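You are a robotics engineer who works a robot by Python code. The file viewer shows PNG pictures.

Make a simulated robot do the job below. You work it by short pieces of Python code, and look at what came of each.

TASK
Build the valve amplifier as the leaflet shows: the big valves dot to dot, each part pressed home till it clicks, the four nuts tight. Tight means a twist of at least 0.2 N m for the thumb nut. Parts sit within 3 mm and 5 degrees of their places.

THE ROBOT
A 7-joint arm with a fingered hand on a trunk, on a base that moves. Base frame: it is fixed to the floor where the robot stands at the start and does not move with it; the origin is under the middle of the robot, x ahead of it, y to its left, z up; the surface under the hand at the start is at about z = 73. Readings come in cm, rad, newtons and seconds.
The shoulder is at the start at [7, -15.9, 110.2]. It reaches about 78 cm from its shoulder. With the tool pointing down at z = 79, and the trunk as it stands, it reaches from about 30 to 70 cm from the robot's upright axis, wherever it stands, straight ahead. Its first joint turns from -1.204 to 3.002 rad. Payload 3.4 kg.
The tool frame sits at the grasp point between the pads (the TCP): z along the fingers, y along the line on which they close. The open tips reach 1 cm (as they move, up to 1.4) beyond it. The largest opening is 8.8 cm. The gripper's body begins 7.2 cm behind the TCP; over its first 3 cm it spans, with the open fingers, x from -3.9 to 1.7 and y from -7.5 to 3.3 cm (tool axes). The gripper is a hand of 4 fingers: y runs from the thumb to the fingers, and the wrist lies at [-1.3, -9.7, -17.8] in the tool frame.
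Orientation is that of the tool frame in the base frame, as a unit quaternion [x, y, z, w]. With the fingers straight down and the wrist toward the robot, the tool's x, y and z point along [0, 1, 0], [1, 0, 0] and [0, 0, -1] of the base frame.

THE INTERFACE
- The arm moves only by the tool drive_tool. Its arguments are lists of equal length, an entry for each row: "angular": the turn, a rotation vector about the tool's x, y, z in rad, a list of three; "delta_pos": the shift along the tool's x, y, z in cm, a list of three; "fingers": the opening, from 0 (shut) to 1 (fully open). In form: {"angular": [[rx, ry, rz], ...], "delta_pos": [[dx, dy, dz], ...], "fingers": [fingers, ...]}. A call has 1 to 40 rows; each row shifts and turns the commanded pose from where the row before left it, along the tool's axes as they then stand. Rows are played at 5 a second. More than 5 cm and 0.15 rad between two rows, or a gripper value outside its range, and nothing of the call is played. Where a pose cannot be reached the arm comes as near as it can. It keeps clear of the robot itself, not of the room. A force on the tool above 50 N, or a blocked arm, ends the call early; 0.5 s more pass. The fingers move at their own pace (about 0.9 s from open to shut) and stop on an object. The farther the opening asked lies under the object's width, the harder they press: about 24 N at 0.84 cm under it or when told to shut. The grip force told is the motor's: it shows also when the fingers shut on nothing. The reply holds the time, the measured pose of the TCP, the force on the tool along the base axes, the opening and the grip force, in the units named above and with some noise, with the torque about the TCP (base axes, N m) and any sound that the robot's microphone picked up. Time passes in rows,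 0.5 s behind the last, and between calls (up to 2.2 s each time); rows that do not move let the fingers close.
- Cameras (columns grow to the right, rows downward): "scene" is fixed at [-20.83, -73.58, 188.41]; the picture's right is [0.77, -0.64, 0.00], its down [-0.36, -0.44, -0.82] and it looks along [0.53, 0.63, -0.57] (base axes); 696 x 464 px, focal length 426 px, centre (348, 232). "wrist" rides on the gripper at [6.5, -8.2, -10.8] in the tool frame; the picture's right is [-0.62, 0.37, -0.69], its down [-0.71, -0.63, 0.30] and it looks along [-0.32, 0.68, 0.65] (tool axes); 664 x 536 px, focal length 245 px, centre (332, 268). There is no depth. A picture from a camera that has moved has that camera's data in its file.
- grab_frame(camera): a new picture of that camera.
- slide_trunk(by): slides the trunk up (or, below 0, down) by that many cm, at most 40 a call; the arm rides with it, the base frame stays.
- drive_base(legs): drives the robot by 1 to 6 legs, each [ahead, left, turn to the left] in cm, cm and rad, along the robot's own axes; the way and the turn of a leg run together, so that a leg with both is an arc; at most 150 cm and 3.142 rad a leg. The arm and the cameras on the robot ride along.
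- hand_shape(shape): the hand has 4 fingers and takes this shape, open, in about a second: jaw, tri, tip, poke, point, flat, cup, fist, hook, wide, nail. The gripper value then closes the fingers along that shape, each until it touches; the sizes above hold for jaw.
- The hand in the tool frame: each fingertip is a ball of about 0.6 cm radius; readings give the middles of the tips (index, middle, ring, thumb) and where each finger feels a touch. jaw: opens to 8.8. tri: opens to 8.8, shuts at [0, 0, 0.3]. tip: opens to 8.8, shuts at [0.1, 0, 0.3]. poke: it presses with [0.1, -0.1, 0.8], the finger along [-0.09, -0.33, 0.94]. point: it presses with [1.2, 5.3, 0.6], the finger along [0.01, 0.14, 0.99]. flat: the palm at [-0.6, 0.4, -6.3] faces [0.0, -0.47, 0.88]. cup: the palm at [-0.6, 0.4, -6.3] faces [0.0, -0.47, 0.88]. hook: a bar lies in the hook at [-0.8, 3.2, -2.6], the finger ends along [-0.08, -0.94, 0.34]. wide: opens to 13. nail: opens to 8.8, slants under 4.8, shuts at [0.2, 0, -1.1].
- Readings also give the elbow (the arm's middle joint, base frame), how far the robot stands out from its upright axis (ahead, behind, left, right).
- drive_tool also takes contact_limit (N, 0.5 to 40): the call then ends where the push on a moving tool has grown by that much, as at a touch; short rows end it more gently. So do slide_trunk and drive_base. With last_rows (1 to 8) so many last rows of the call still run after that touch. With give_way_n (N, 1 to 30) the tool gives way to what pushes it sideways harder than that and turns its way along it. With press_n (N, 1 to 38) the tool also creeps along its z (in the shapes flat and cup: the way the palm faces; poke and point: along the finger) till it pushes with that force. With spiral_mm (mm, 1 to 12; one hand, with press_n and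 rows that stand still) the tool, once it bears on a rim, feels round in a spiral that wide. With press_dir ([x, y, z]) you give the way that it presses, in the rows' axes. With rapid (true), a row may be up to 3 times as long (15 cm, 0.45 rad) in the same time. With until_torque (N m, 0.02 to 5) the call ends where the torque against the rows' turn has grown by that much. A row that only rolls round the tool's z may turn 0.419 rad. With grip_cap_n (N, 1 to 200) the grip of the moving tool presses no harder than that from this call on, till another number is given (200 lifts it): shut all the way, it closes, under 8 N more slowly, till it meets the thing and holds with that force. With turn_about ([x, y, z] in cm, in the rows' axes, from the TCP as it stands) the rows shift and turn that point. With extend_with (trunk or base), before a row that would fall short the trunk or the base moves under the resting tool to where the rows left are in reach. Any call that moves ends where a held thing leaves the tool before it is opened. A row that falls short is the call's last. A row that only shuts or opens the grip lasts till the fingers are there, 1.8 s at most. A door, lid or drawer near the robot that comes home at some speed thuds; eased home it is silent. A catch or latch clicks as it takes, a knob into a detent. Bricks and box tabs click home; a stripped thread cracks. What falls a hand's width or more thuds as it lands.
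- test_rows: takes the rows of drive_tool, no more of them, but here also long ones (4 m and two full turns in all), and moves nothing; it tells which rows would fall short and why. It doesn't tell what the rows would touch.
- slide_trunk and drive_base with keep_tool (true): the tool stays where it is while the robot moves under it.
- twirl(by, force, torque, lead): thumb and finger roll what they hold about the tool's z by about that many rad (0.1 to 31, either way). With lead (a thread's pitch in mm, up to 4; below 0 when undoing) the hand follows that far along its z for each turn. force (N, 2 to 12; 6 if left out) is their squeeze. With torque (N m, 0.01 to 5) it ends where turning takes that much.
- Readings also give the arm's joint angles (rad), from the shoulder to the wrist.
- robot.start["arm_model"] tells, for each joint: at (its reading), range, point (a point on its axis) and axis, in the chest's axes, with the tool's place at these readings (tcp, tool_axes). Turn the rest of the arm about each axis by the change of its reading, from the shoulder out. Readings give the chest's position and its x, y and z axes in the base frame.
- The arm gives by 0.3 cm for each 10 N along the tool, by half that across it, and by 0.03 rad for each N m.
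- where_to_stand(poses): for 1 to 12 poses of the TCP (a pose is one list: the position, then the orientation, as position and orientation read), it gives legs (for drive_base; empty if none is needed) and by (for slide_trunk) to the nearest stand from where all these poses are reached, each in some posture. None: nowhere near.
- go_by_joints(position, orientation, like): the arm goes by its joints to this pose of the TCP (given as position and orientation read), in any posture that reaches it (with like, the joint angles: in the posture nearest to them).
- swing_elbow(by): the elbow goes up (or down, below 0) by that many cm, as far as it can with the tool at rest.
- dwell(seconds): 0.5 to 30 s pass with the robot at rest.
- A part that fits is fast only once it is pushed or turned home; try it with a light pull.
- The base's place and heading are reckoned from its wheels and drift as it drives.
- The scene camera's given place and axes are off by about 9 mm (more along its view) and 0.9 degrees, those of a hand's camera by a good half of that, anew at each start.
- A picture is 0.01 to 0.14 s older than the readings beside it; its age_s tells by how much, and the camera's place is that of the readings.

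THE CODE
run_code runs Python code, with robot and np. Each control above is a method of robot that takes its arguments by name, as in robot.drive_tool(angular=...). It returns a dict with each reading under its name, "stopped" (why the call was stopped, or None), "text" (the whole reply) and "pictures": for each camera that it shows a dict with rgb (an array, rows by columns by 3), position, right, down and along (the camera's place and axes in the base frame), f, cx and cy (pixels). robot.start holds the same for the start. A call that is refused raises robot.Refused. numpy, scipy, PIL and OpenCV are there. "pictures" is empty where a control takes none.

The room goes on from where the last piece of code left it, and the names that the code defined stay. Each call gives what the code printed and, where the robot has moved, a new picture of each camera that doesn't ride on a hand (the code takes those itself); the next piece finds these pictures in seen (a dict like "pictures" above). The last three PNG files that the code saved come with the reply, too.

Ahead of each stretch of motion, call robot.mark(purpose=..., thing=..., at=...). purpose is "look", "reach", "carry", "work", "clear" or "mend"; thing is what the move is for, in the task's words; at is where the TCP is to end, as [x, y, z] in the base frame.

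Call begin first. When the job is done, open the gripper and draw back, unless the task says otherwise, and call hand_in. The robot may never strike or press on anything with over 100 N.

Request:
begin()

```text
The code runs in /workdir/runs/start0.
clock: 0.0
position: [45.57, 3.46, 110.99]
orientation: [0.708, 0.707, -0.001, 0.0]
contact_force: [-0.5, 0.9, -0.2]
wrist_torque: [0.0, 0.04, 0.0]
width: 8.77
grasp_force: 0.1
shape: jaw
fingertips: [[0.51, 4.87, 0.21], [-0.85, 5.04, 0.27], [-2.23, 4.98, -0.02], [-0.04, -5.02, 0.08]]
joint angles: [2.576, 0.372, 1.096, 1.857, 1.819, 1.166, -1.787]
elbow: [22.55, -23.75, 132.45]
trunk travel left (down, up): [-72.5, 11.5]
robot x, y, heading: [-0.21, -0.24, 0.0]
stands out: [52.0, 22.5, 22.5, 30.3]
chest position: [0.07, -0.11, 110.25]
chest axes: [[1.0, 0.0, -0.0004], [0.0, 1.0, 0.0007], [0.0004, -0.0007, 1.0]]
at 0 s; pictures: scene
```

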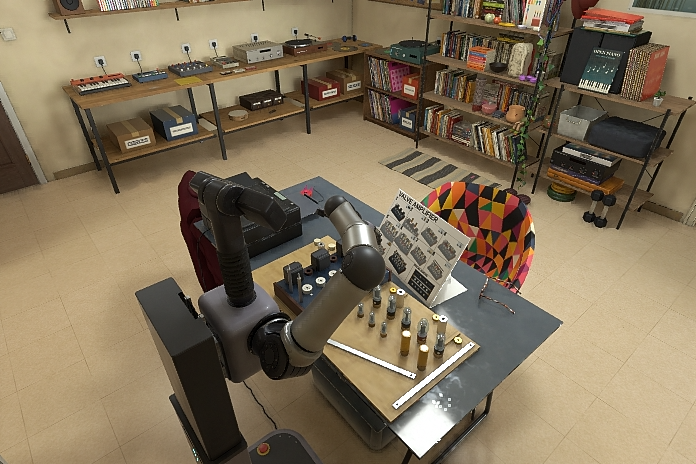

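```python
from PIL import Image
import json
print({k:v for k,v in robot.start.items() if k not in ('pictures',)})
def save(p,name,scale=1,crop=None):
    im=Image.fromarray(np.asarray(p['rgb']).astype(np.uint8))
    if crop: im=im.crop(crop)
    if scale!=1: im=im.resize((int(im.width*scale),int(im.height*scale)),Image.LANCZOS)
    im.save(name)
s=robot.grab_frame(camera='scene'); w=robot.grab_frame(camera='wrist')
ps=s['pictures']['scene']; pw=w['pictures']['wrist']
print({k:v for k,v in pw.items() if k!='rgb'})
print({k:v for k,v in ps.items() if k!='rgb'})
save(ps,'s.png',4,(240,170,520,440)); save(pw,'w.png',2)
```

```text
{'stopped': None, 'text': 'clock: 0.0\nposition: [45.57, 3.46, 110.99]\norientation: [0.708, 0.707, -0.001, 0.0]\ncontact_force: [-0.5, 0.9, -0.2]\nwrist_torque: [0.0, 0.04, 0.0]\nwidth: 8.77\ngrasp_force: 0.1\nshape: jaw\nfingertips: [[0.51, 4.87, 0.21], [-0.85, 5.04, 0.27], [-2.23, 4.98, -0.02], [-0.04, -5.02, 0.08]]\njoint angles: [2.576, 0.372, 1.096, 1.857, 1.819, 1.166, -1.787]\nelbow: [22.55, -23.75, 132.45]\ntrunk travel left (down, up): [-72.5, 11.5]\nrobot x, y, heading: [-0.21, -0.24, 0.0]\nstands out: [52.0, 22.5, 22.5, 30.3]\nchest position: [0.07, -0.11, 110.25]\nchest axes: [[1.0, 0.0, -0.0004], [0.0, 1.0, 0.0007], [0.0004, -0.0007, 1.0]]', 'clock': 0.0, 'position': [45.57, 3.46, 110.99], 'orientation': [0.708, 0.707, -0.001, 0.0], 'contact_force': [-0.5, 0.9, -0.2], 'wrist_torque': [0.0, 0.04, 0.0], 'width': 8.77, 'grasp_force': 0.1, 'shape': 'jaw', 'fingertips': [[0.51, 4.87, 0.21], [-0.85, 5.04, 0.27], [-2.23, 4.98, -0.02], [-0.04, -5.02, 0.08]], 'joint angles': [2.576, 0.372, 1.096, 1.857, 1.819, 1.166, -1.787], 'elbow': [22.55, -23.75, 132.45], 'trunk travel left (down, up)': [-72.5, 11.5], 'robot x, y, heading': [-0.21, -0.24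, 0.0], 'stands out': [52.0, 22.5, 22.5, 30.3], 'chest position': [0.07, -0.11, 110.25], 'chest axes': [[1.0, 0.0, -0.0004], [0.0, 1.0, 0.0007], [0.0004, -0.0007, 1.0]], 'arm_model': {'at': [2.57646, 0.37141, 1.09676, 1.8579, 1.81898, 1.16623, -1.78669], 'range': [[-1.15192, 2.96706], [-0.40143, 2.56563], [-2.56563, 2.56563], [0.03491, 2.51327], [-2.86234, 2.86234], [-2.00713, 2.00713], [-3.00197, 3.00197]], 'point': [[6.95, -9.14, 0.04], [6.95, -15.8, 0.04], [11.14, -18.84, 6.65], [22.49, -23.57, 22.15], [28.0, -15.49, 22.49], [35.84, 2.35, 18.59], [39.15, 2.35, 14.2]], 'axis': [[0.0, -1.0, 0.0007], [0.8448, -0.0004, -0.5351], [0.4986, -0.3624, 0.7874], [-0.663, 0.4258, 0.6158], [0.3944, 0.8978, -0.1961], [-0.7797, 0.214, -0.5884], [0.6023, -0.0005, -0.7983]], 'slides': [False, False, False, False, False, False, False], 'tcp': [45.54, 3.6, 0.82], 'tool_axes': [[0.0001, 1.0, -0.0006], [1.0, -0.0001, 0.0006], [0.0006, -0.0006, -1.0]]}}
{'position': array([ 37.45,   9.87, 121.72]), 'right': array([ 0.368 , -0.6211,  0.692 ]), 'down': array([-0.6309, -0.7135, -0.3049]), 'along': array([ 0.683 , -0.3243, -0.6544]), 'f': 244.7, 'cx': 332.0, 'cy': 268.0, 'age_s': 0.049}
{'position': array([-20.83, -73.58, 188.41]), 'right': array([ 0.7703, -0.6377,  0.    ]), 'down': array([-0.3614, -0.4365, -0.824 ]), 'along': array([ 0.5255,  0.6347, -0.5667]), 'f': 426.4, 'cx': 348.0, 'cy': 232.0, 'age_s': 0.083}
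at 0 s; pictures: s.png, w.png
```

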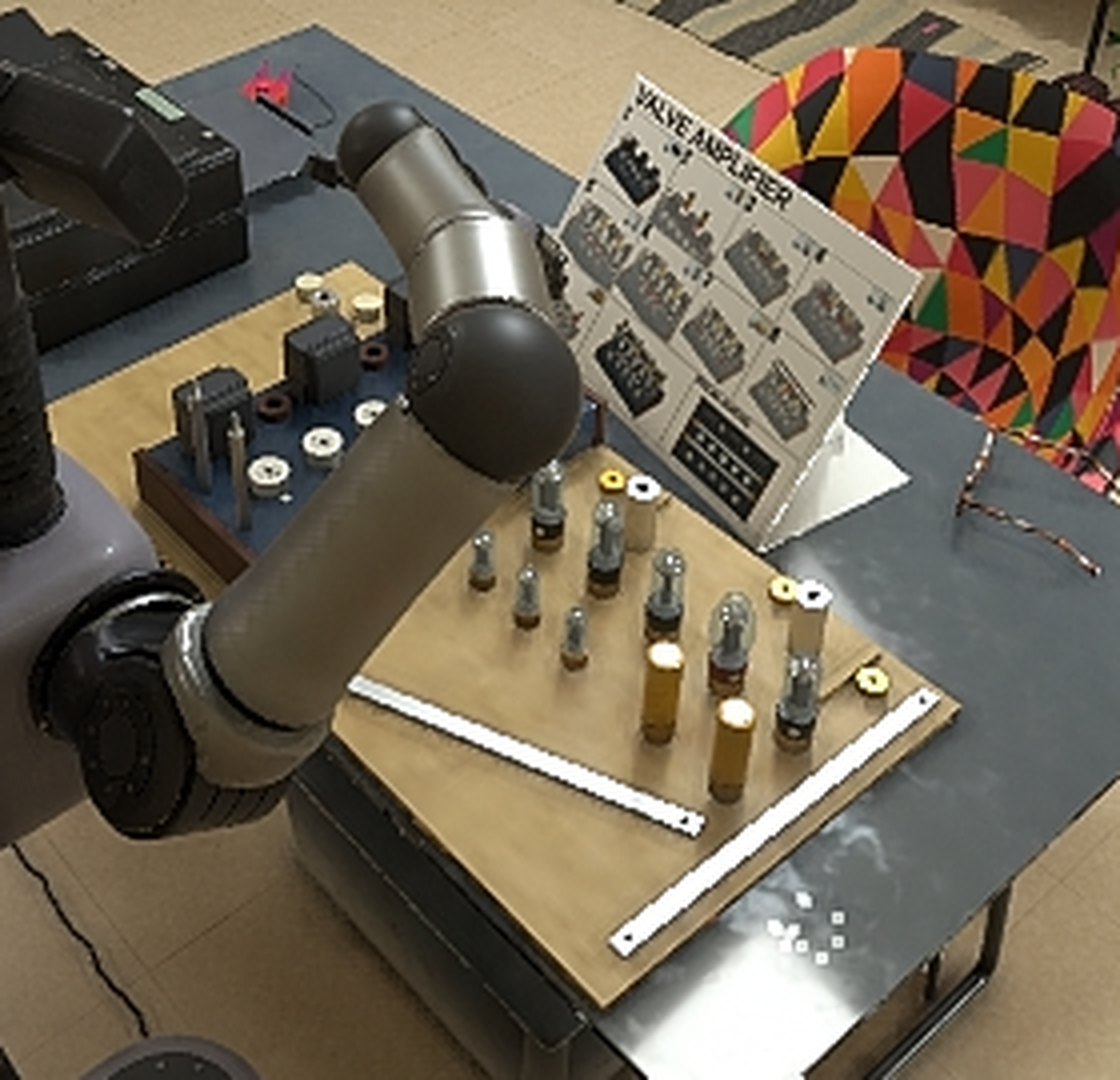

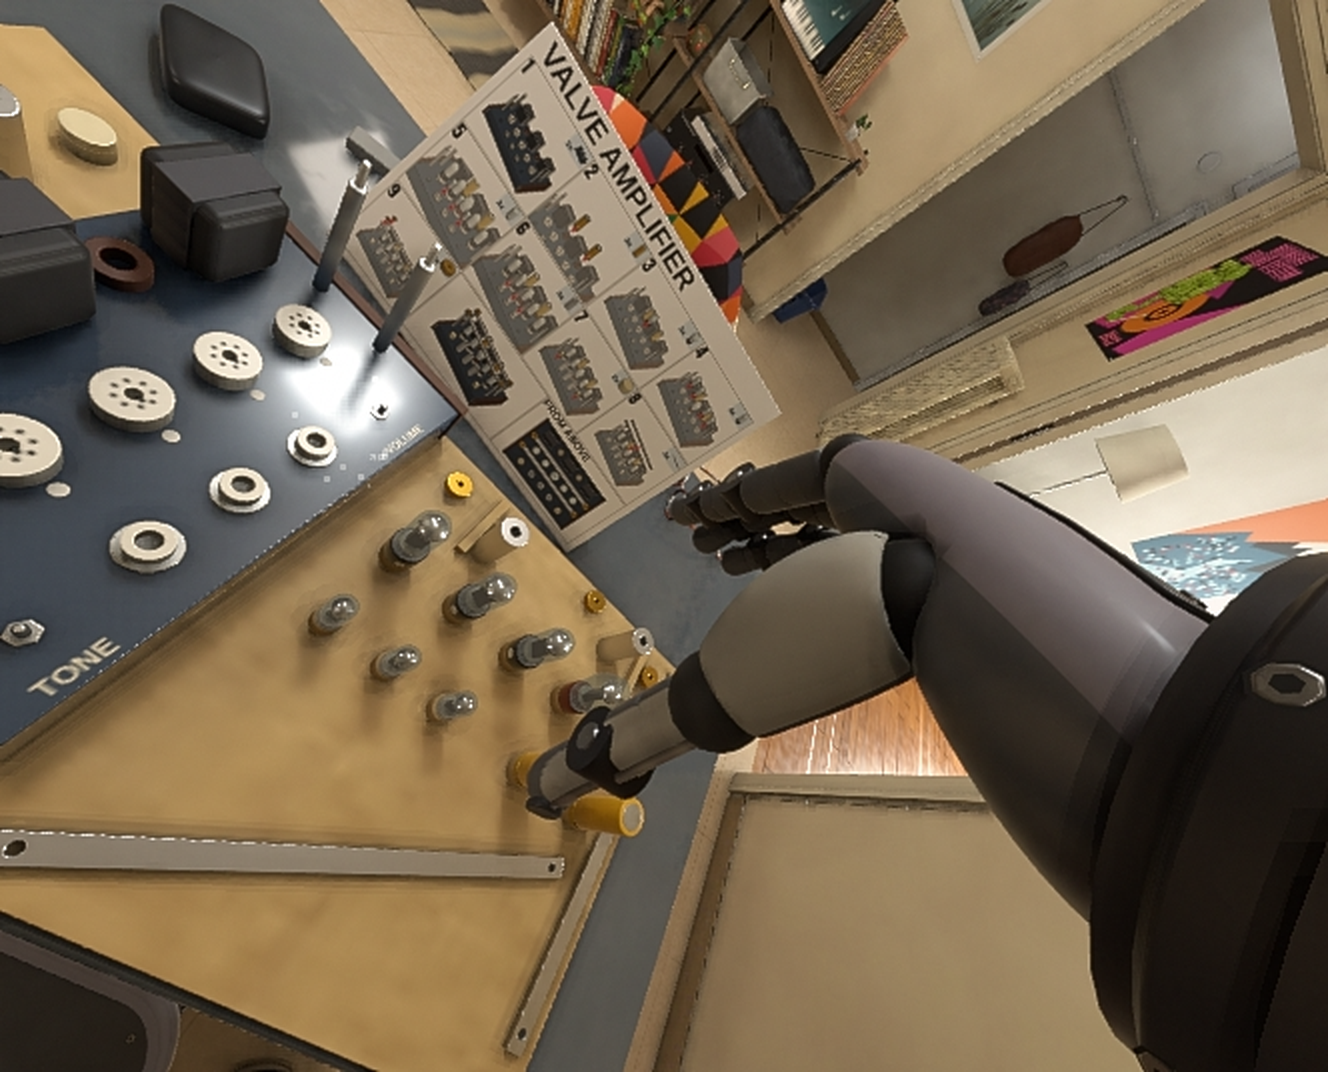

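```python
import cv2, pickle
from scipy.spatial.transform import Rotation as R
def grab(cam,n=6):
    acc=None
    for i in range(n):
        r=robot.grab_frame(camera=cam); p=r['pictures'][cam]
        a=np.asarray(p['rgb']).astype(float)
        acc=a if acc is None else acc+a
    p=dict(p); p['rgb']=acc/n
    return p
def ray(p,u,v):
    d=np.array(p['along'])+np.array(p['right'])*(u-p['cx'])/p['f']+np.array(p['down'])*(v-p['cy'])/p['f']
    return np.array(p['position'],float),d/np.linalg.norm(d)
def onz(p,u,v,z):
    o,d=ray(p,u,v); return o+d*(z-o[2])/d[2]
def proj(p,X):
    X=np.asarray(X,float)-np.array(p['position'])
    z=X@np.array(p['along'])
    return np.stack([p['cx']+p['f']*(X@np.array(p['right']))/z,p['cy']+p['f']*(X@np.array(p['down']))/z],-1)
def tri(obs):
    A=np.zeros((3,3));b=np.zeros(3)
    for p,u,v in obs:
        o,d=ray(p,u,v);M=np.eye(3)-np.outer(d,d);A+=M;b+=M@o
    X=np.linalg.solve(A,b)
    return X,[np.round(proj(p,X)-[u,v],1) for p,u,v in obs]
def rect(p,O,ex,ey,W,H,s):
    xs,ys=np.meshgrid(np.arange(int(W*s))/s,np.arange(int(H*s))/s)
    X=np.array(O)+xs[...,None]*np.array(ex)+ys[...,None]*np.array(ey)
    uv=proj(p,X).astype(np.float32)
    return np.clip(cv2.remap(np.asarray(p['rgb']).astype(np.float32),uv[...,0],uv[...,1],cv2.INTER_CUBIC),0,255).astype(np.uint8)
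S0=grab('scene',10); W0=grab('wrist',10)
print(robot.grab_frame(camera='wrist')['clock'] if 'clock' in robot.grab_frame(camera='wrist') else None)
src=np.float32([[555/2,25/2],[780/2,412/2],[567/2,550/2],[325/2,232/2]])
dst=np.float32([[0,0],[1400,0],[1400,1000],[0,1000]])
H=cv2.getPerspectiveTransform(src,dst)
im=cv2.warpPerspective(W0['rgb'].astype(np.float32),H,(1400,1000),flags=cv2.INTER_CUBIC)
Image.fromarray(np.clip(im,0,255).astype(np.uint8)).save('l.png')
# leaflet corners
for a,b in [((555/2,25/2),(240+638/4,170+73/4)),((780/2,412/2),(240+921/4,170+273/4)),((567/2,550/2),(240+762/4,170+550/4)),((516/2,1055/2),(240+620/4,170+950/4)),((459/2,485/2),(240+611/4,170+480/4)),((514/2,531/2),(240+643/4,170+487/4)),((554/2,867/2),(240+685/4,170+821/4))]:
    print(tri([(W0,*a),(S0,*b)]))
save(S0,'s.png',2)
```

```text
None
(array([102.27548853,  39.10104515,  97.17878398]), [array([ 0.2, -5.6]), array([0.6, 1.8])])
(array([91.15994783, -6.29592481, 99.29493565]), [array([ 3.8, -5.1]), array([-0.7,  3.8])])
(array([75.39850175, -3.99754877, 73.38790034]), [array([ 5.6, -4.3]), array([-3.2,  3.5])])
(array([ 34.9501328 , -25.3906667 ,  76.08474433]), [array([ 8.5, -8.3]), array([-4.8,  1.8])])
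(array([69.08234164, 10.06678268, 76.24810994]), [array([ 7.3, -4.2]), array([-3.3,  2.9])])
(array([66.38385695,  3.5530172 , 81.43920856]), [array([ 7.4, -4.9]), array([-3.4,  3.2])])
(array([ 46.5964548 , -20.94476219,  76.09316953]), [array([ 6.9, -5.6]), array([-4.1,  2.2])])
at 0 s; pictures: l.png, s.png
```

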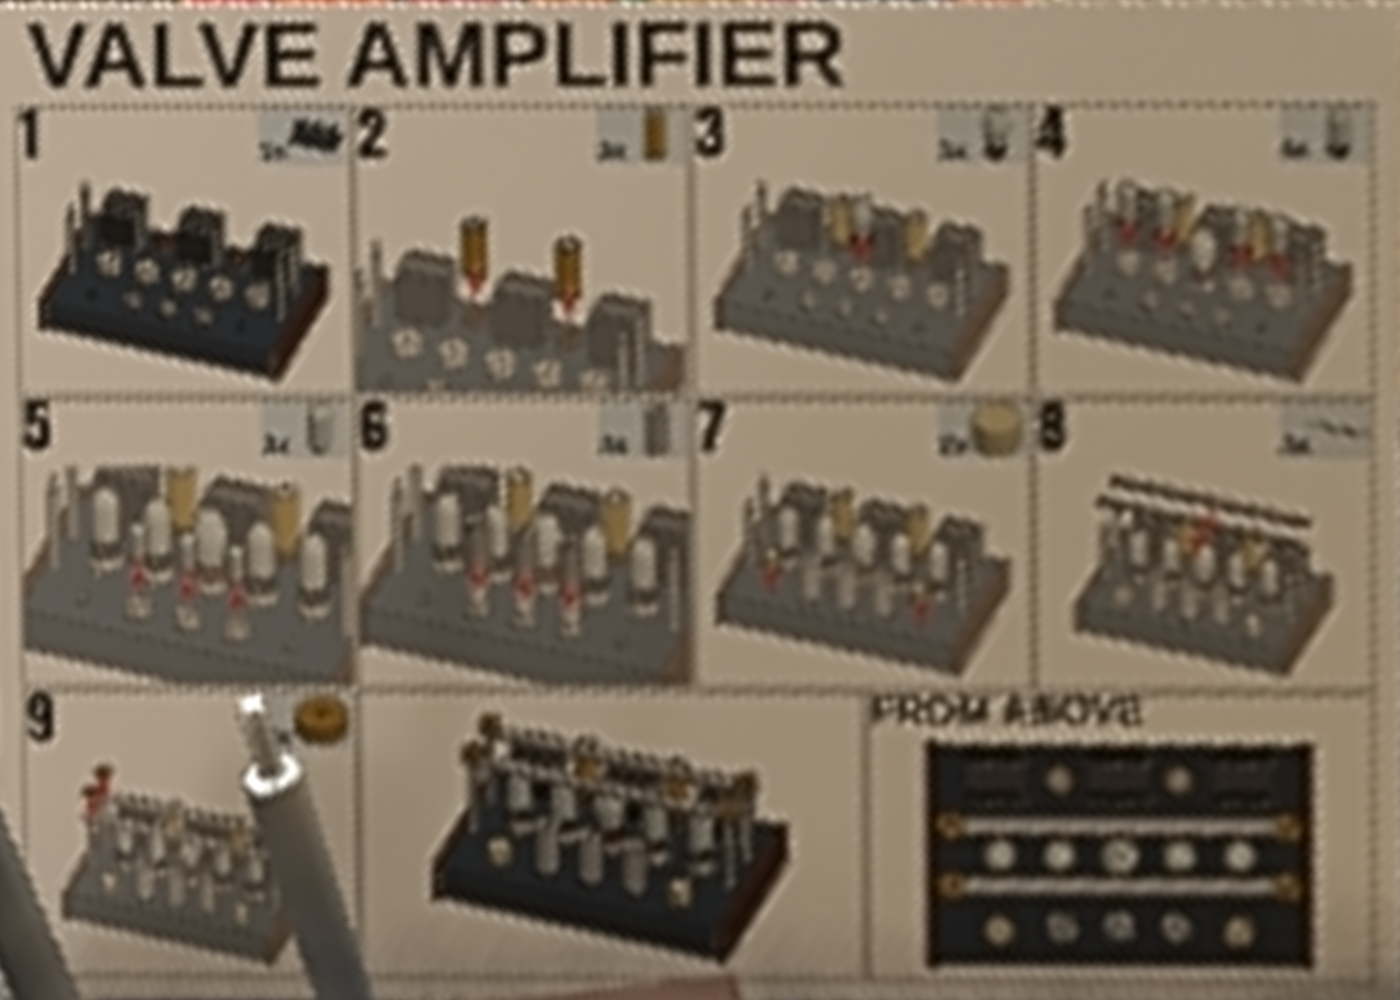

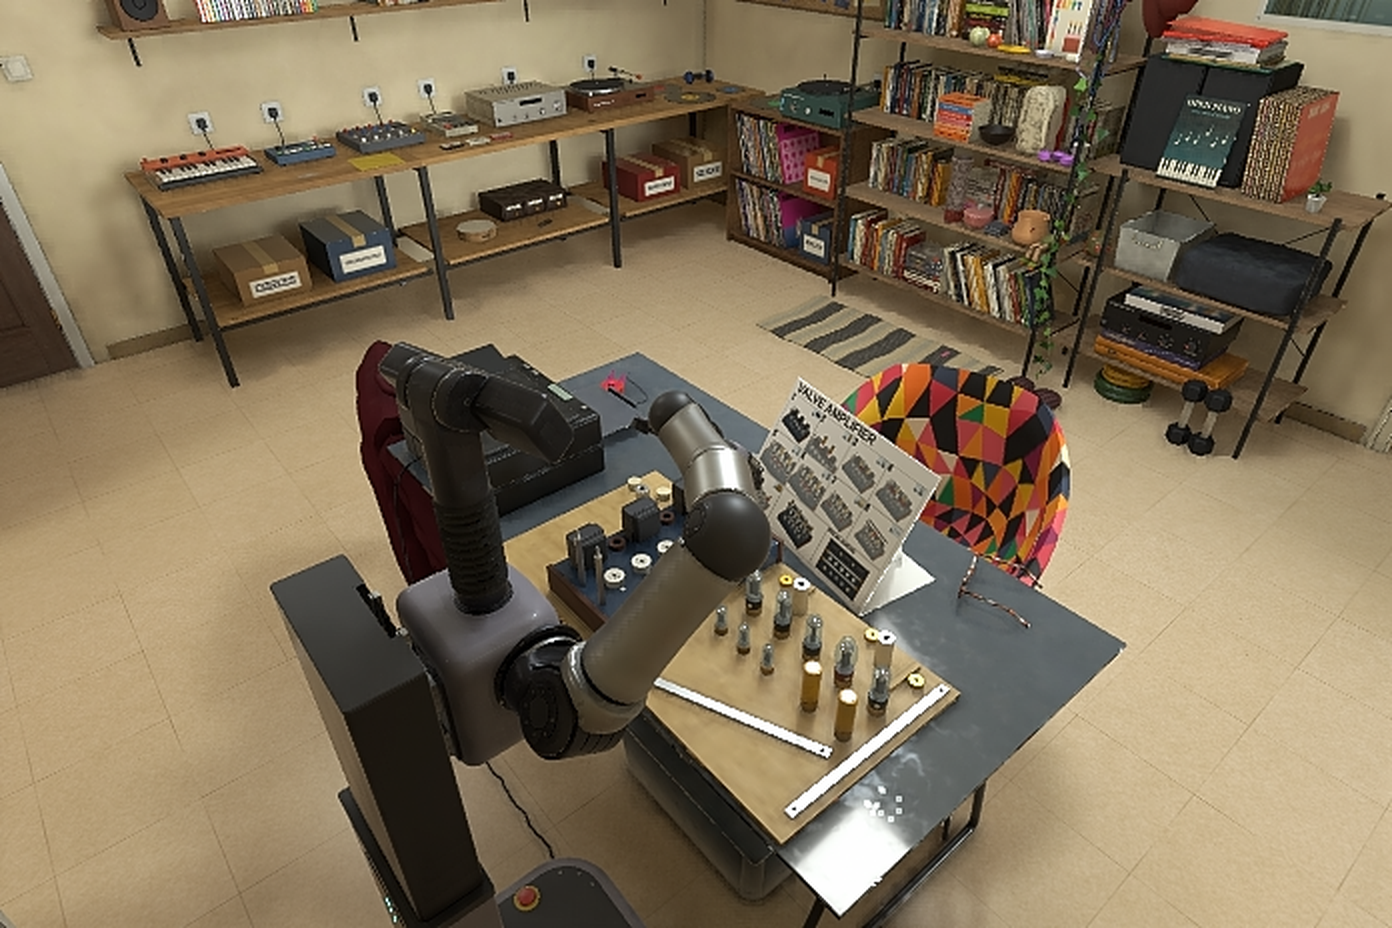

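```python
save(W0,'w1.png',6,(130,210,350,440)); save(W0,'w2.png',5,(0,0,250,360)); save(S0,'s1.png',10,(345,275,485,385))
```

```text
at 0 s; pictures: w1.png, w2.png, s1.png
```

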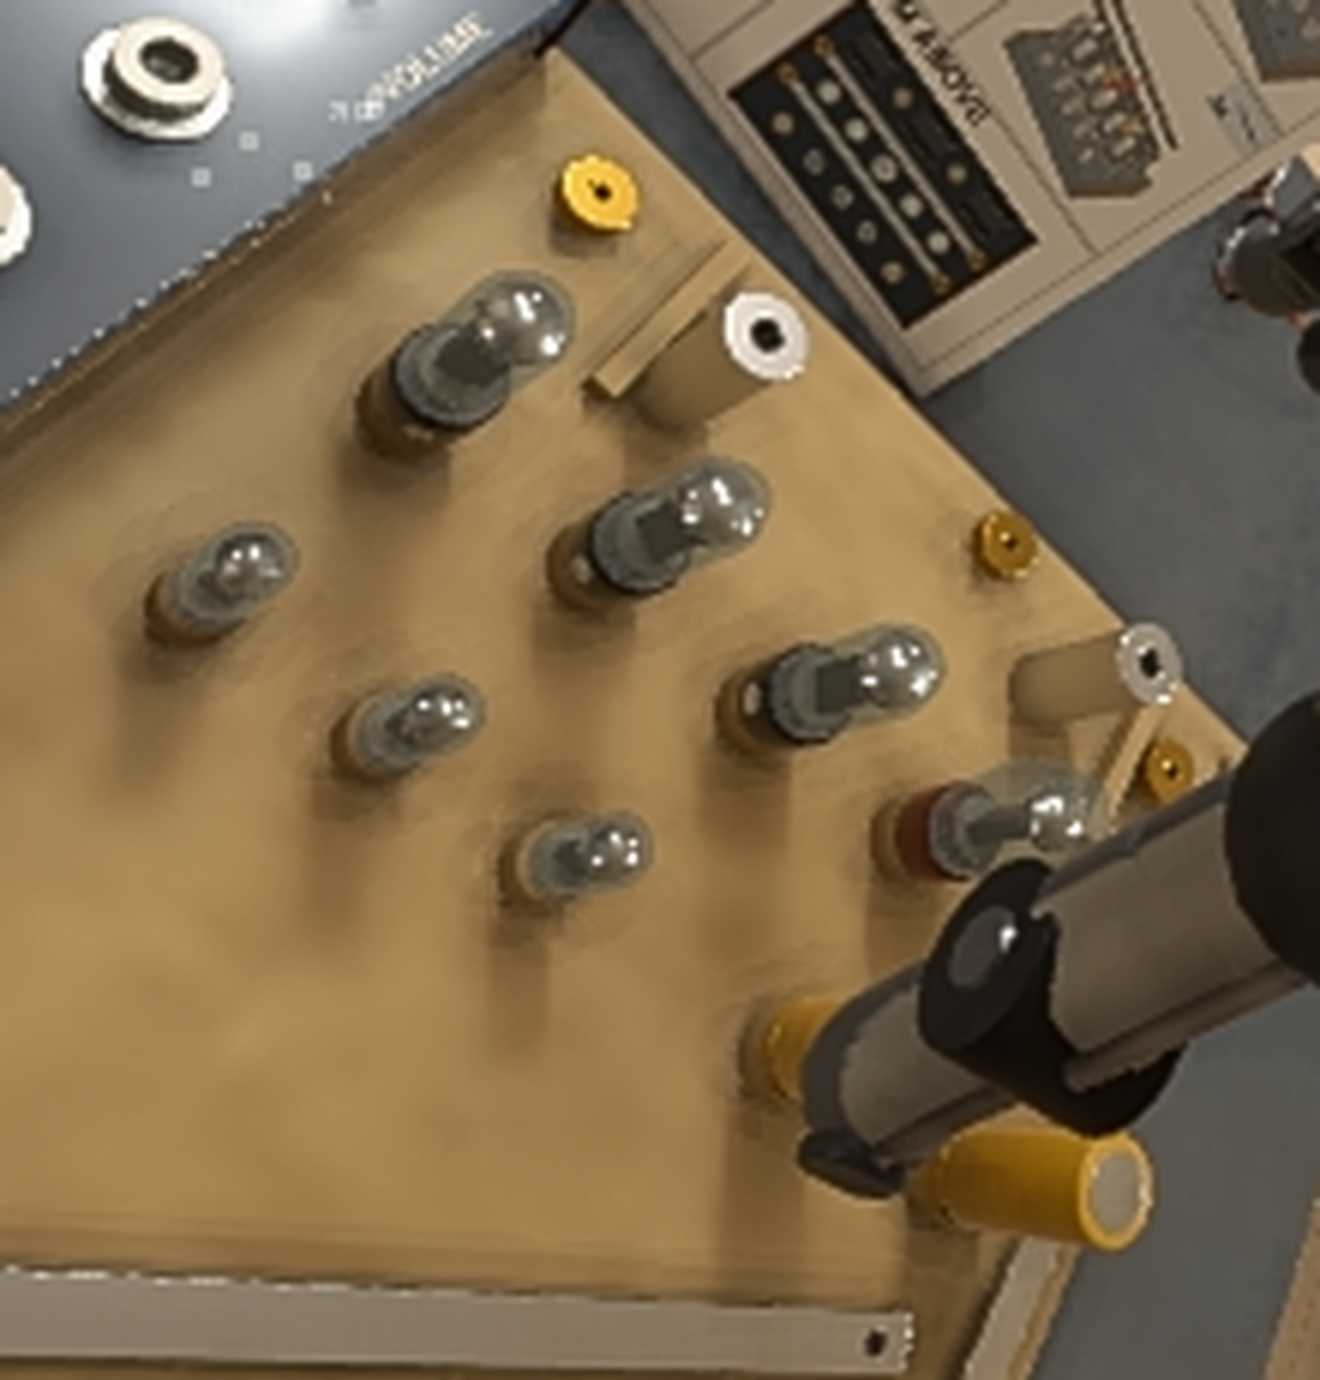

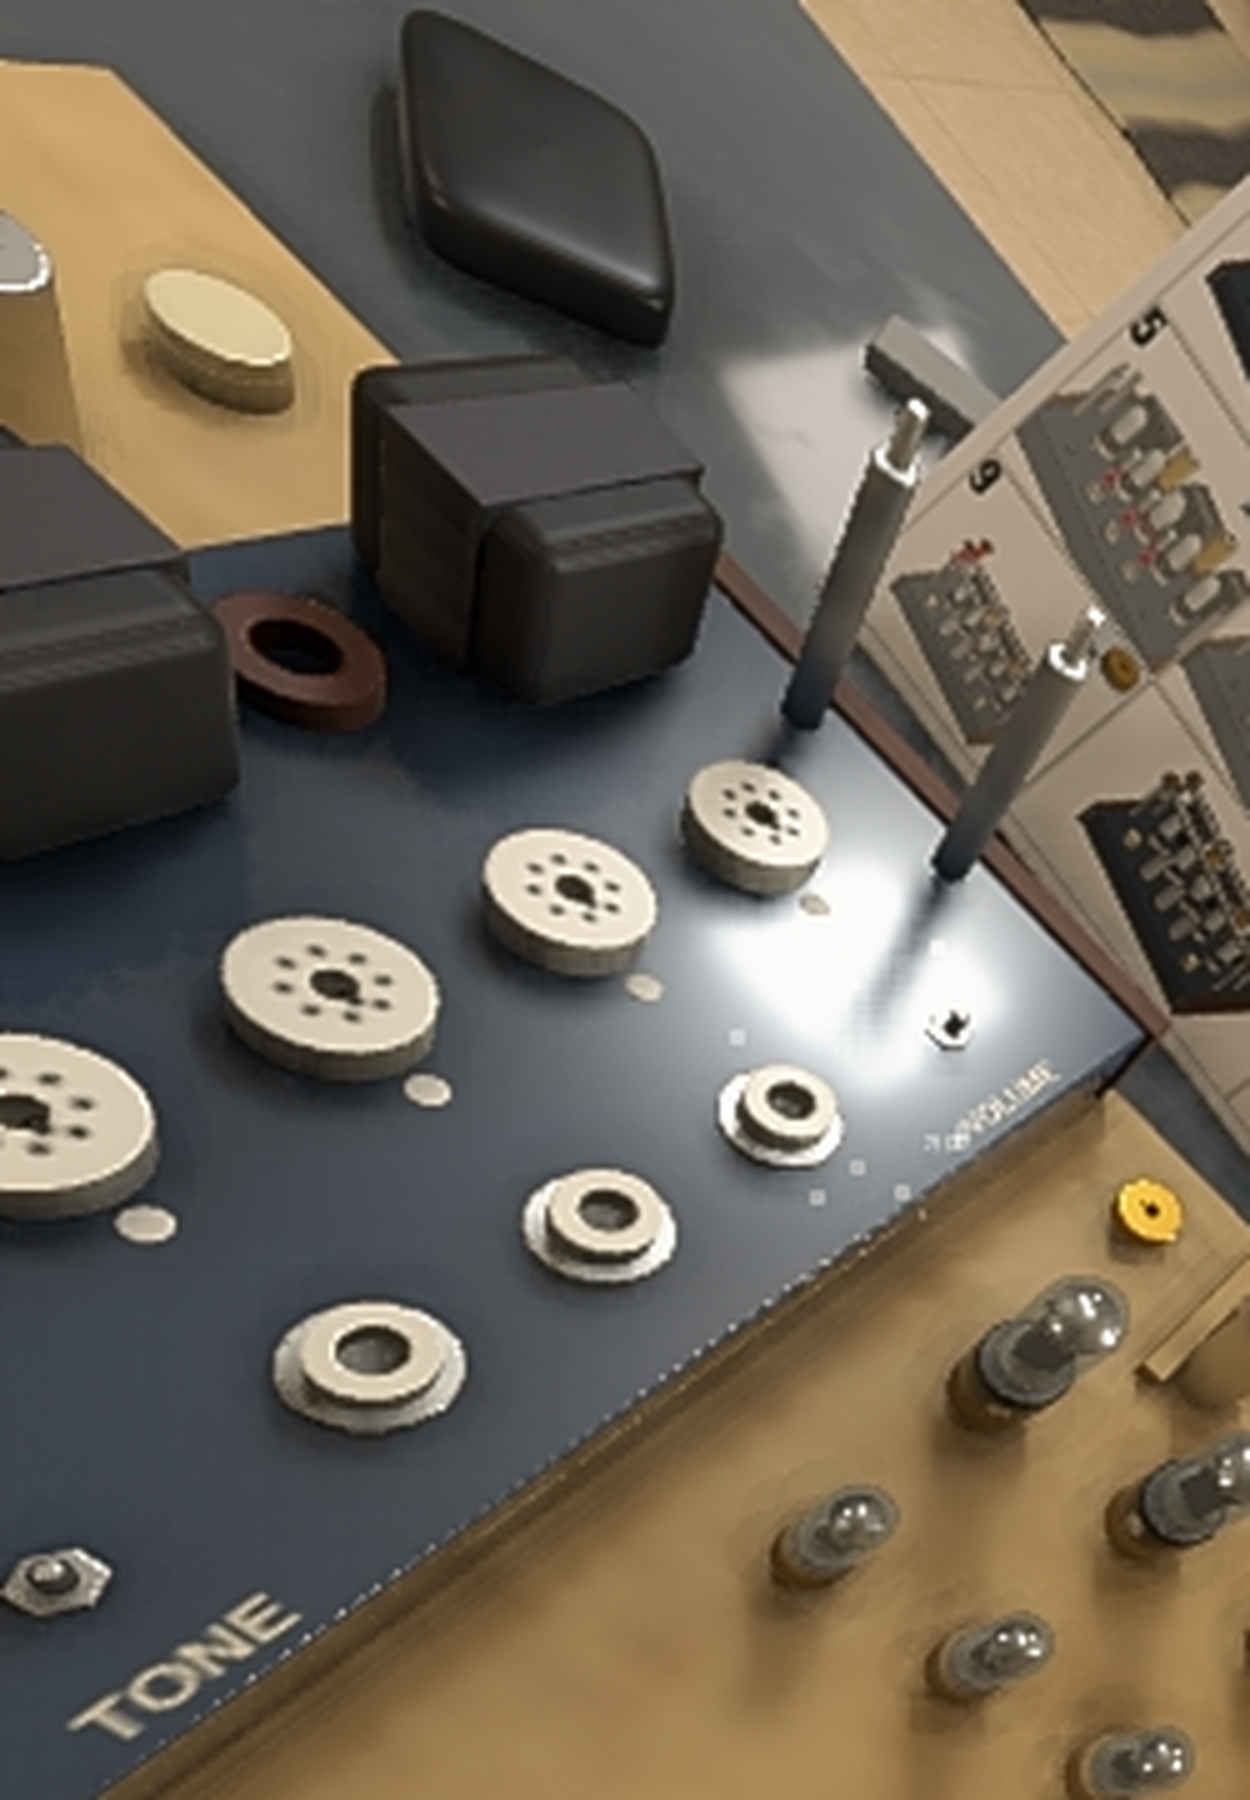

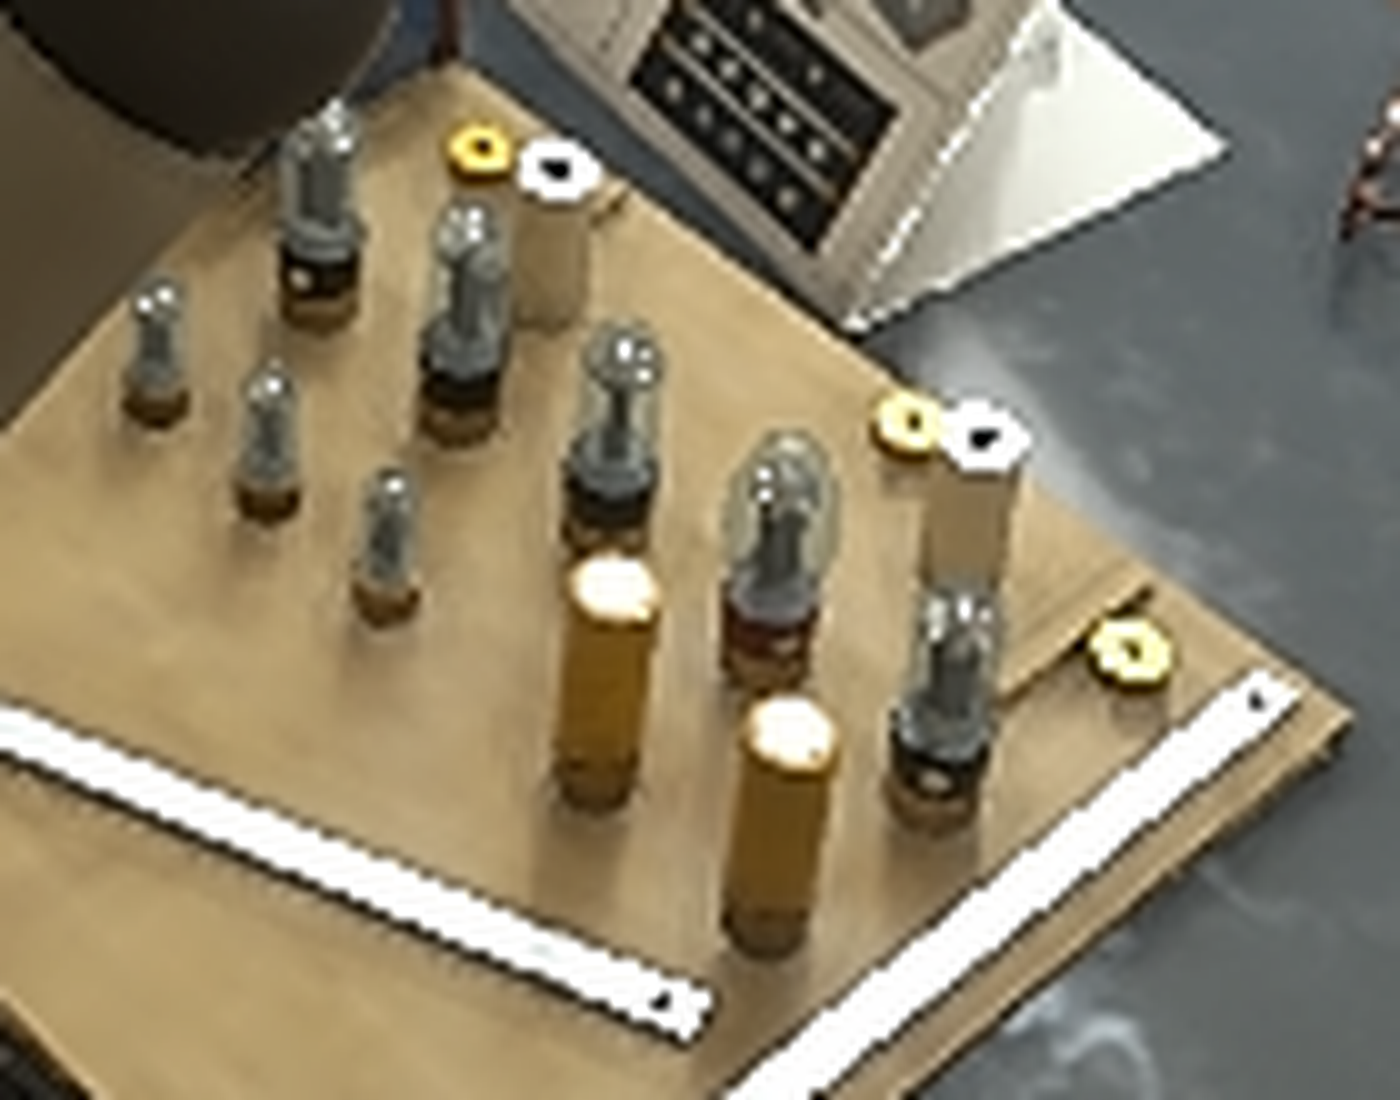

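```python
def topmap(p,z,x0=20,x1=85,y0=-45,y1=55,s=14,name=None):
    im=rect(p,[x1,y1,z],[0,-1,0],[-1,0,0],y1-y0,x1-x0,s).copy()
    for x in range(int(np.ceil(x0/5)*5),int(x1),5):
        v=int((x1-x)*s); cv2.line(im,(0,v),(12,v),(255,0,0),1); cv2.putText(im,str(x),(14,v+4),0,0.45,(255,0,0),1)
    for y in range(int(np.ceil(y0/5)*5),int(y1),5):
        u=int((y1-y)*s); cv2.line(im,(u,0),(u,12),(255,0,0),1); cv2.putText(im,str(y),(u-8,26),0,0.45,(255,0,0),1)
    if name: Image.fromarray(im).save(name)
    return im
topmap(S0,74,name='ts.png'); topmap(W0,74,name='tw.png')
save(S0,'s2.png',10,(265,225,375,325))
```

```text
at 0 s; pictures: ts.png, tw.png, s2.png
```

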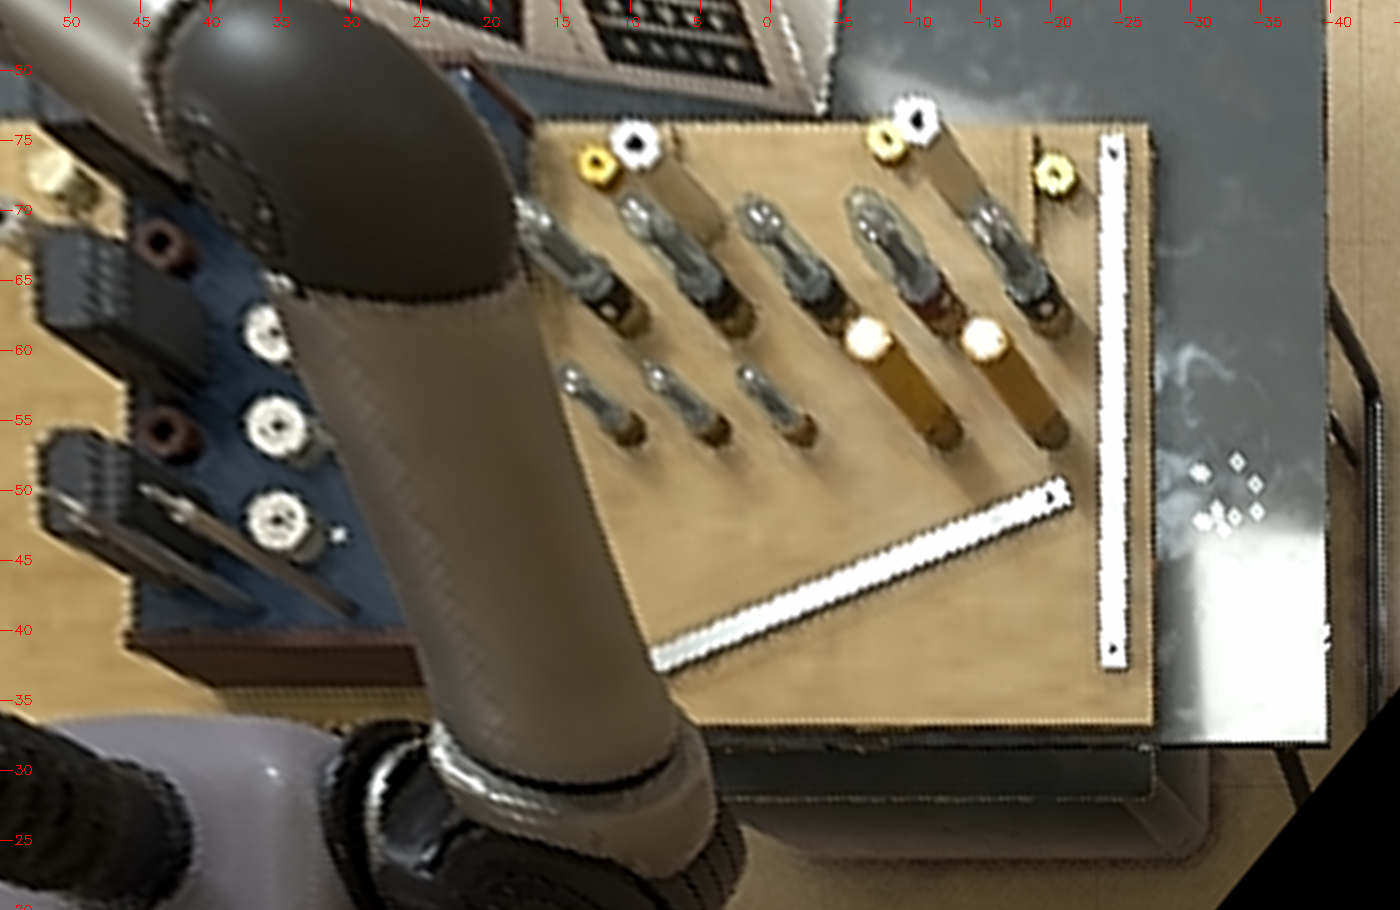

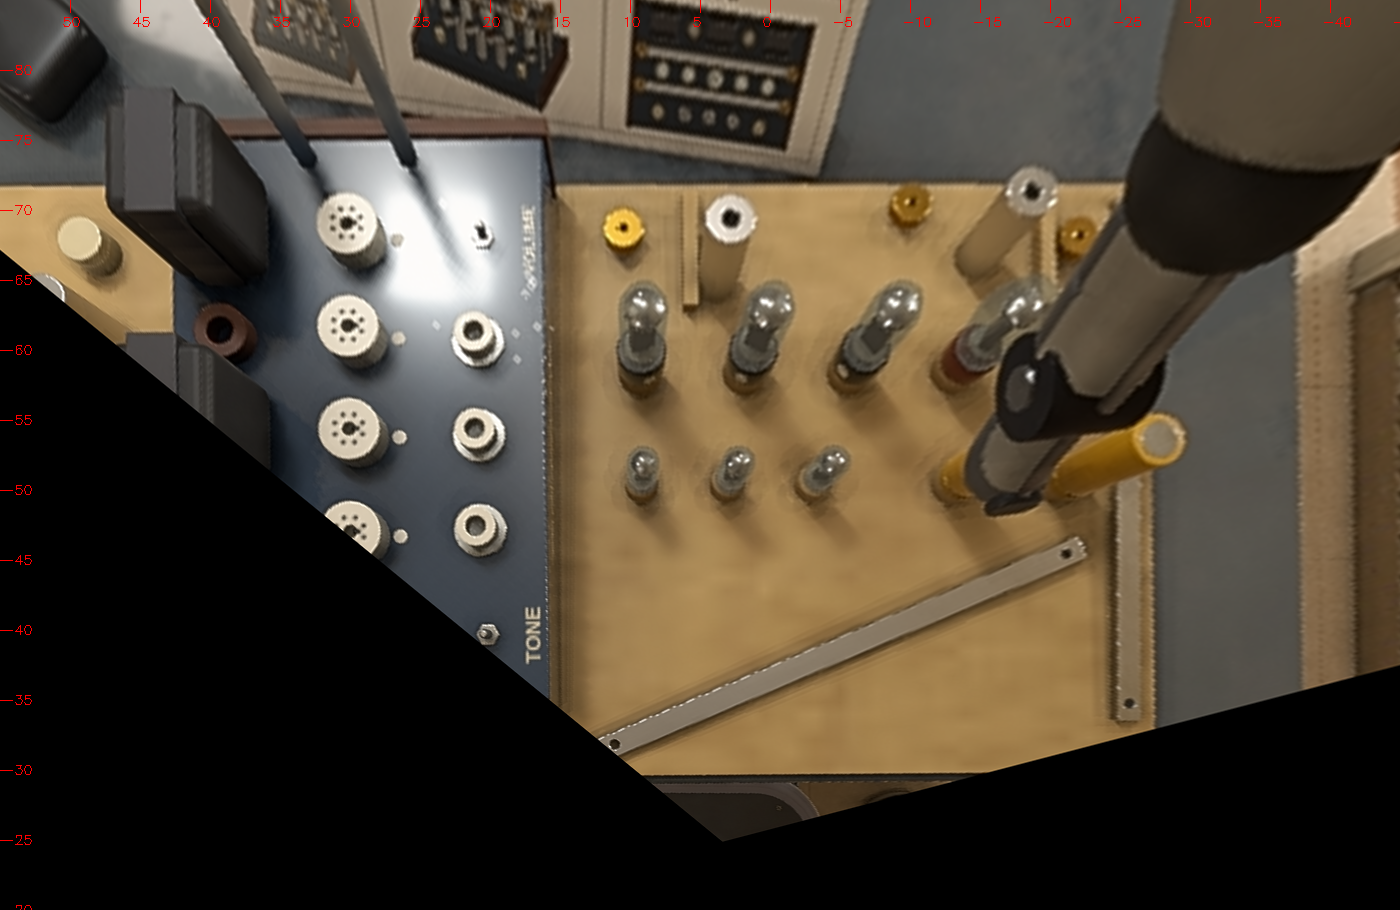

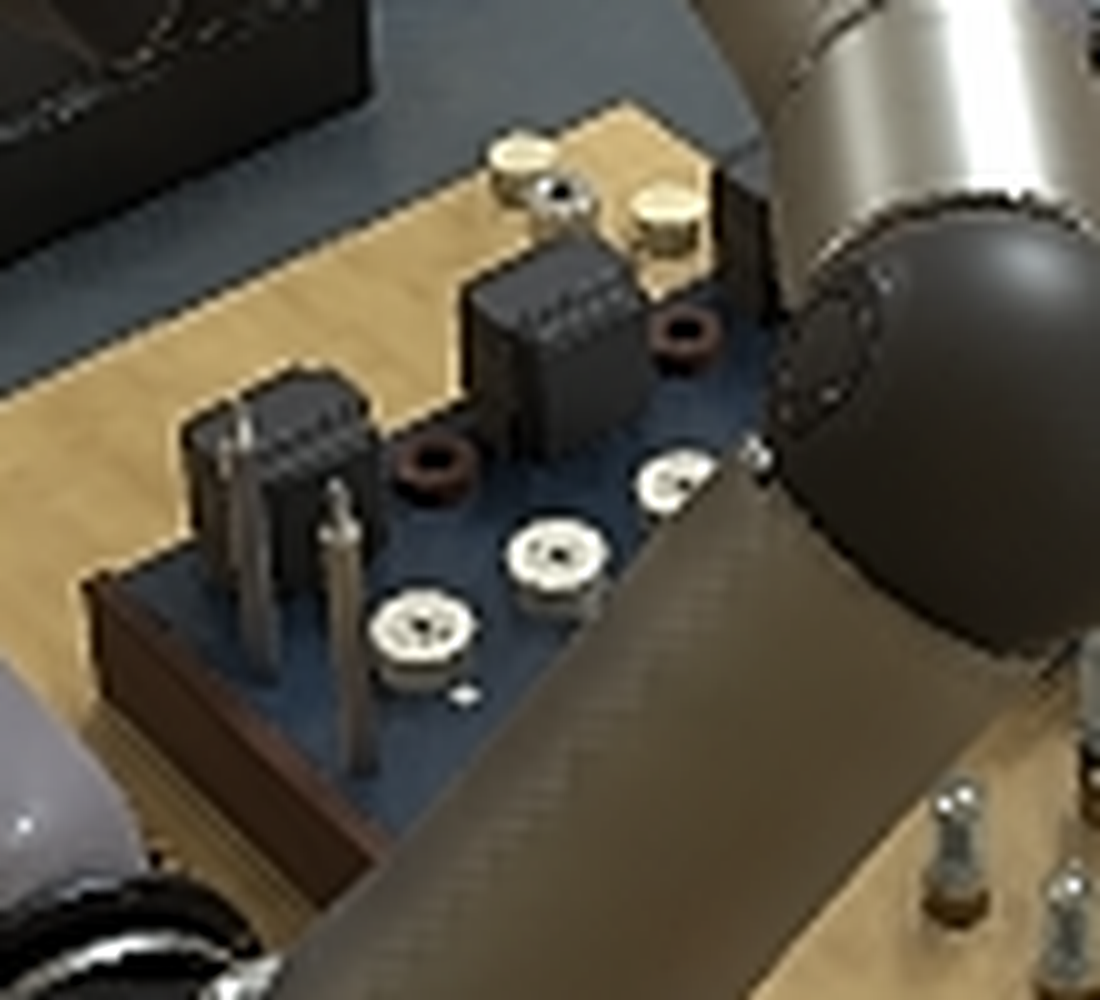

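```python
from scipy.optimize import least_squares
AM=robot.start['arm_model']
q0=np.array(AM['at']);PT=np.array(AM['point']);AX=np.array(AM['axis']);AX/=np.linalg.norm(AX,axis=1)[:,None];RG=np.array(AM['range'])
T0=np.array(AM['tcp']);R0=R.from_matrix(np.array(AM['tool_axes']).T).as_matrix()
def fk(q,full=False):
    Rm=np.eye(3);t=np.zeros(3);pts=[];axs=[]
    for i in range(7):
        pts.append(Rm@PT[i]+t);axs.append(Rm@AX[i])
        Ri=R.from_rotvec(AX[i]*(q[i]-q0[i])).as_matrix()
        t=t+Rm@(PT[i]-Ri@PT[i]);Rm=Rm@Ri
    if full: return Rm@T0+t,Rm@R0,np.array(pts),np.array(axs)
    return Rm@T0+t,Rm@R0
def Rdown(yaw):
    # yaw in degrees: direction of the tool's y (thumb->fingers) from base +x
    return R.from_euler('z',yaw,degrees=True).as_matrix()@np.array([[0,1,0],[1,0,0],[0,0,-1.]])
def ik(p,Rt,qi,it=80):
    q=qi.copy()
    mid=RG.mean(1);half=(RG[:,1]-RG[:,0])/2
    for k in range(it):
        t,Rm,pts,axs=fk(q,True)
        e=np.r_[(p-t)/20,R.from_matrix(Rt@Rm.T).as_rotvec()]
        if np.linalg.norm(e)<1e-3 and k>3: break
        J=np.vstack([np.cross(axs,t-pts).T/20,axs.T])
        Jp=J.T@np.linalg.inv(J@J.T+1e-3*np.eye(6))
        u=(q-mid)/half
        dq=Jp@e+(np.eye(7)-Jp@J)@(-0.15*u**5)*(k<it-15)
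        n=np.abs(dq).max()
        if n>0.3:dq*=0.3/n
        q=np.clip(q+dq,RG[:,0],RG[:,1])
    return q,np.linalg.norm(e)
def tochest(p,Rt,base,zc=110.25):
    Rb=R.from_euler('z',base[2]).as_matrix()
    return Rb.T@(np.array(p)-[base[0],base[1],zc]),Rb.T@Rt
def yawrange(p,base,zc=110.25):
    ok=[]
    qs,e=ik(*tochest(p,Rdown(0),base,zc),q0)
    for sg in (1,-1):
        q=qs.copy()
        for y in range(0,200,15):
            q,e=ik(*tochest(p,Rdown(sg*y),base,zc),q,40)
            if e<5e-3: ok.append(sg*y)
    return sorted(set(ok))
P={'capR':(50.5,-21,81),'bigR':(58.5,-21,82),'bigL':(58.5,9,82),'sockN':(38.5,28,86),'sockF':(64.5,28,86),'capF':(58,36,86),'postF':(69,31,90),'postN':(34,25,90),'nutR':(68,-22,75),'knob':(64,56,76)}
for base in [(0,0,0),(4,22,0),(0,20,0.4)]:
    print(base)
    for k,p in P.items():
        y=yawrange(p,base); print('  ',k,(y[0],y[-1],len(y)) if y else None)
q=R.from_matrix(Rdown(0)).as_quat().tolist()
print(robot.where_to_stand(poses=[list(p)+q for k,p in P.items() if k not in('knob',)]))
```

```text
(0, 0, 0)
   capR (-195, 180, 26)
   bigR (-120, 15, 10)
   bigL (-45, 45, 7)
   sockN (15, 75, 5)
   sockF None
   capF None
   postF None
   postN (-195, 75, 7)
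   nutR (-45, 0, 4)
   knob None
(4, 22, 0)
   capR (-180, 0, 13)
   bigR (-120, -15, 8)
   bigL (-150, 150, 21)
   sockN (-195, 195, 27)
   sockF (-60, 45, 8)
   capF (-45, 45, 7)
   postF (-30, 30, 5)
   postN (-195, 195, 22)
   nutR (-45, -30, 2)
   knob None
(0, 20, 0.4)
   capR (-180, -15, 12)
   bigR (-135, -15, 9)
   bigL (-195, 180, 26)
   sockN (-195, 195, 27)
   sockF (-75, 45, 9)
   capF (-75, 60, 10)
   postF (-45, 30, 6)
   postN (-195, -30, 12)
   nutR None
   knob None
{'stopped': None, 'text': 'legs: [[7.5, 7.5, 0.0], [0.0, 0.0, 0.524]]\nby: 0.0', 'legs': [[7.5, 7.5, 0.0], [0.0, 0.0, 0.524]], 'by': 0.0, 'pictures': {}}
at 0 s; pictures: scene
```

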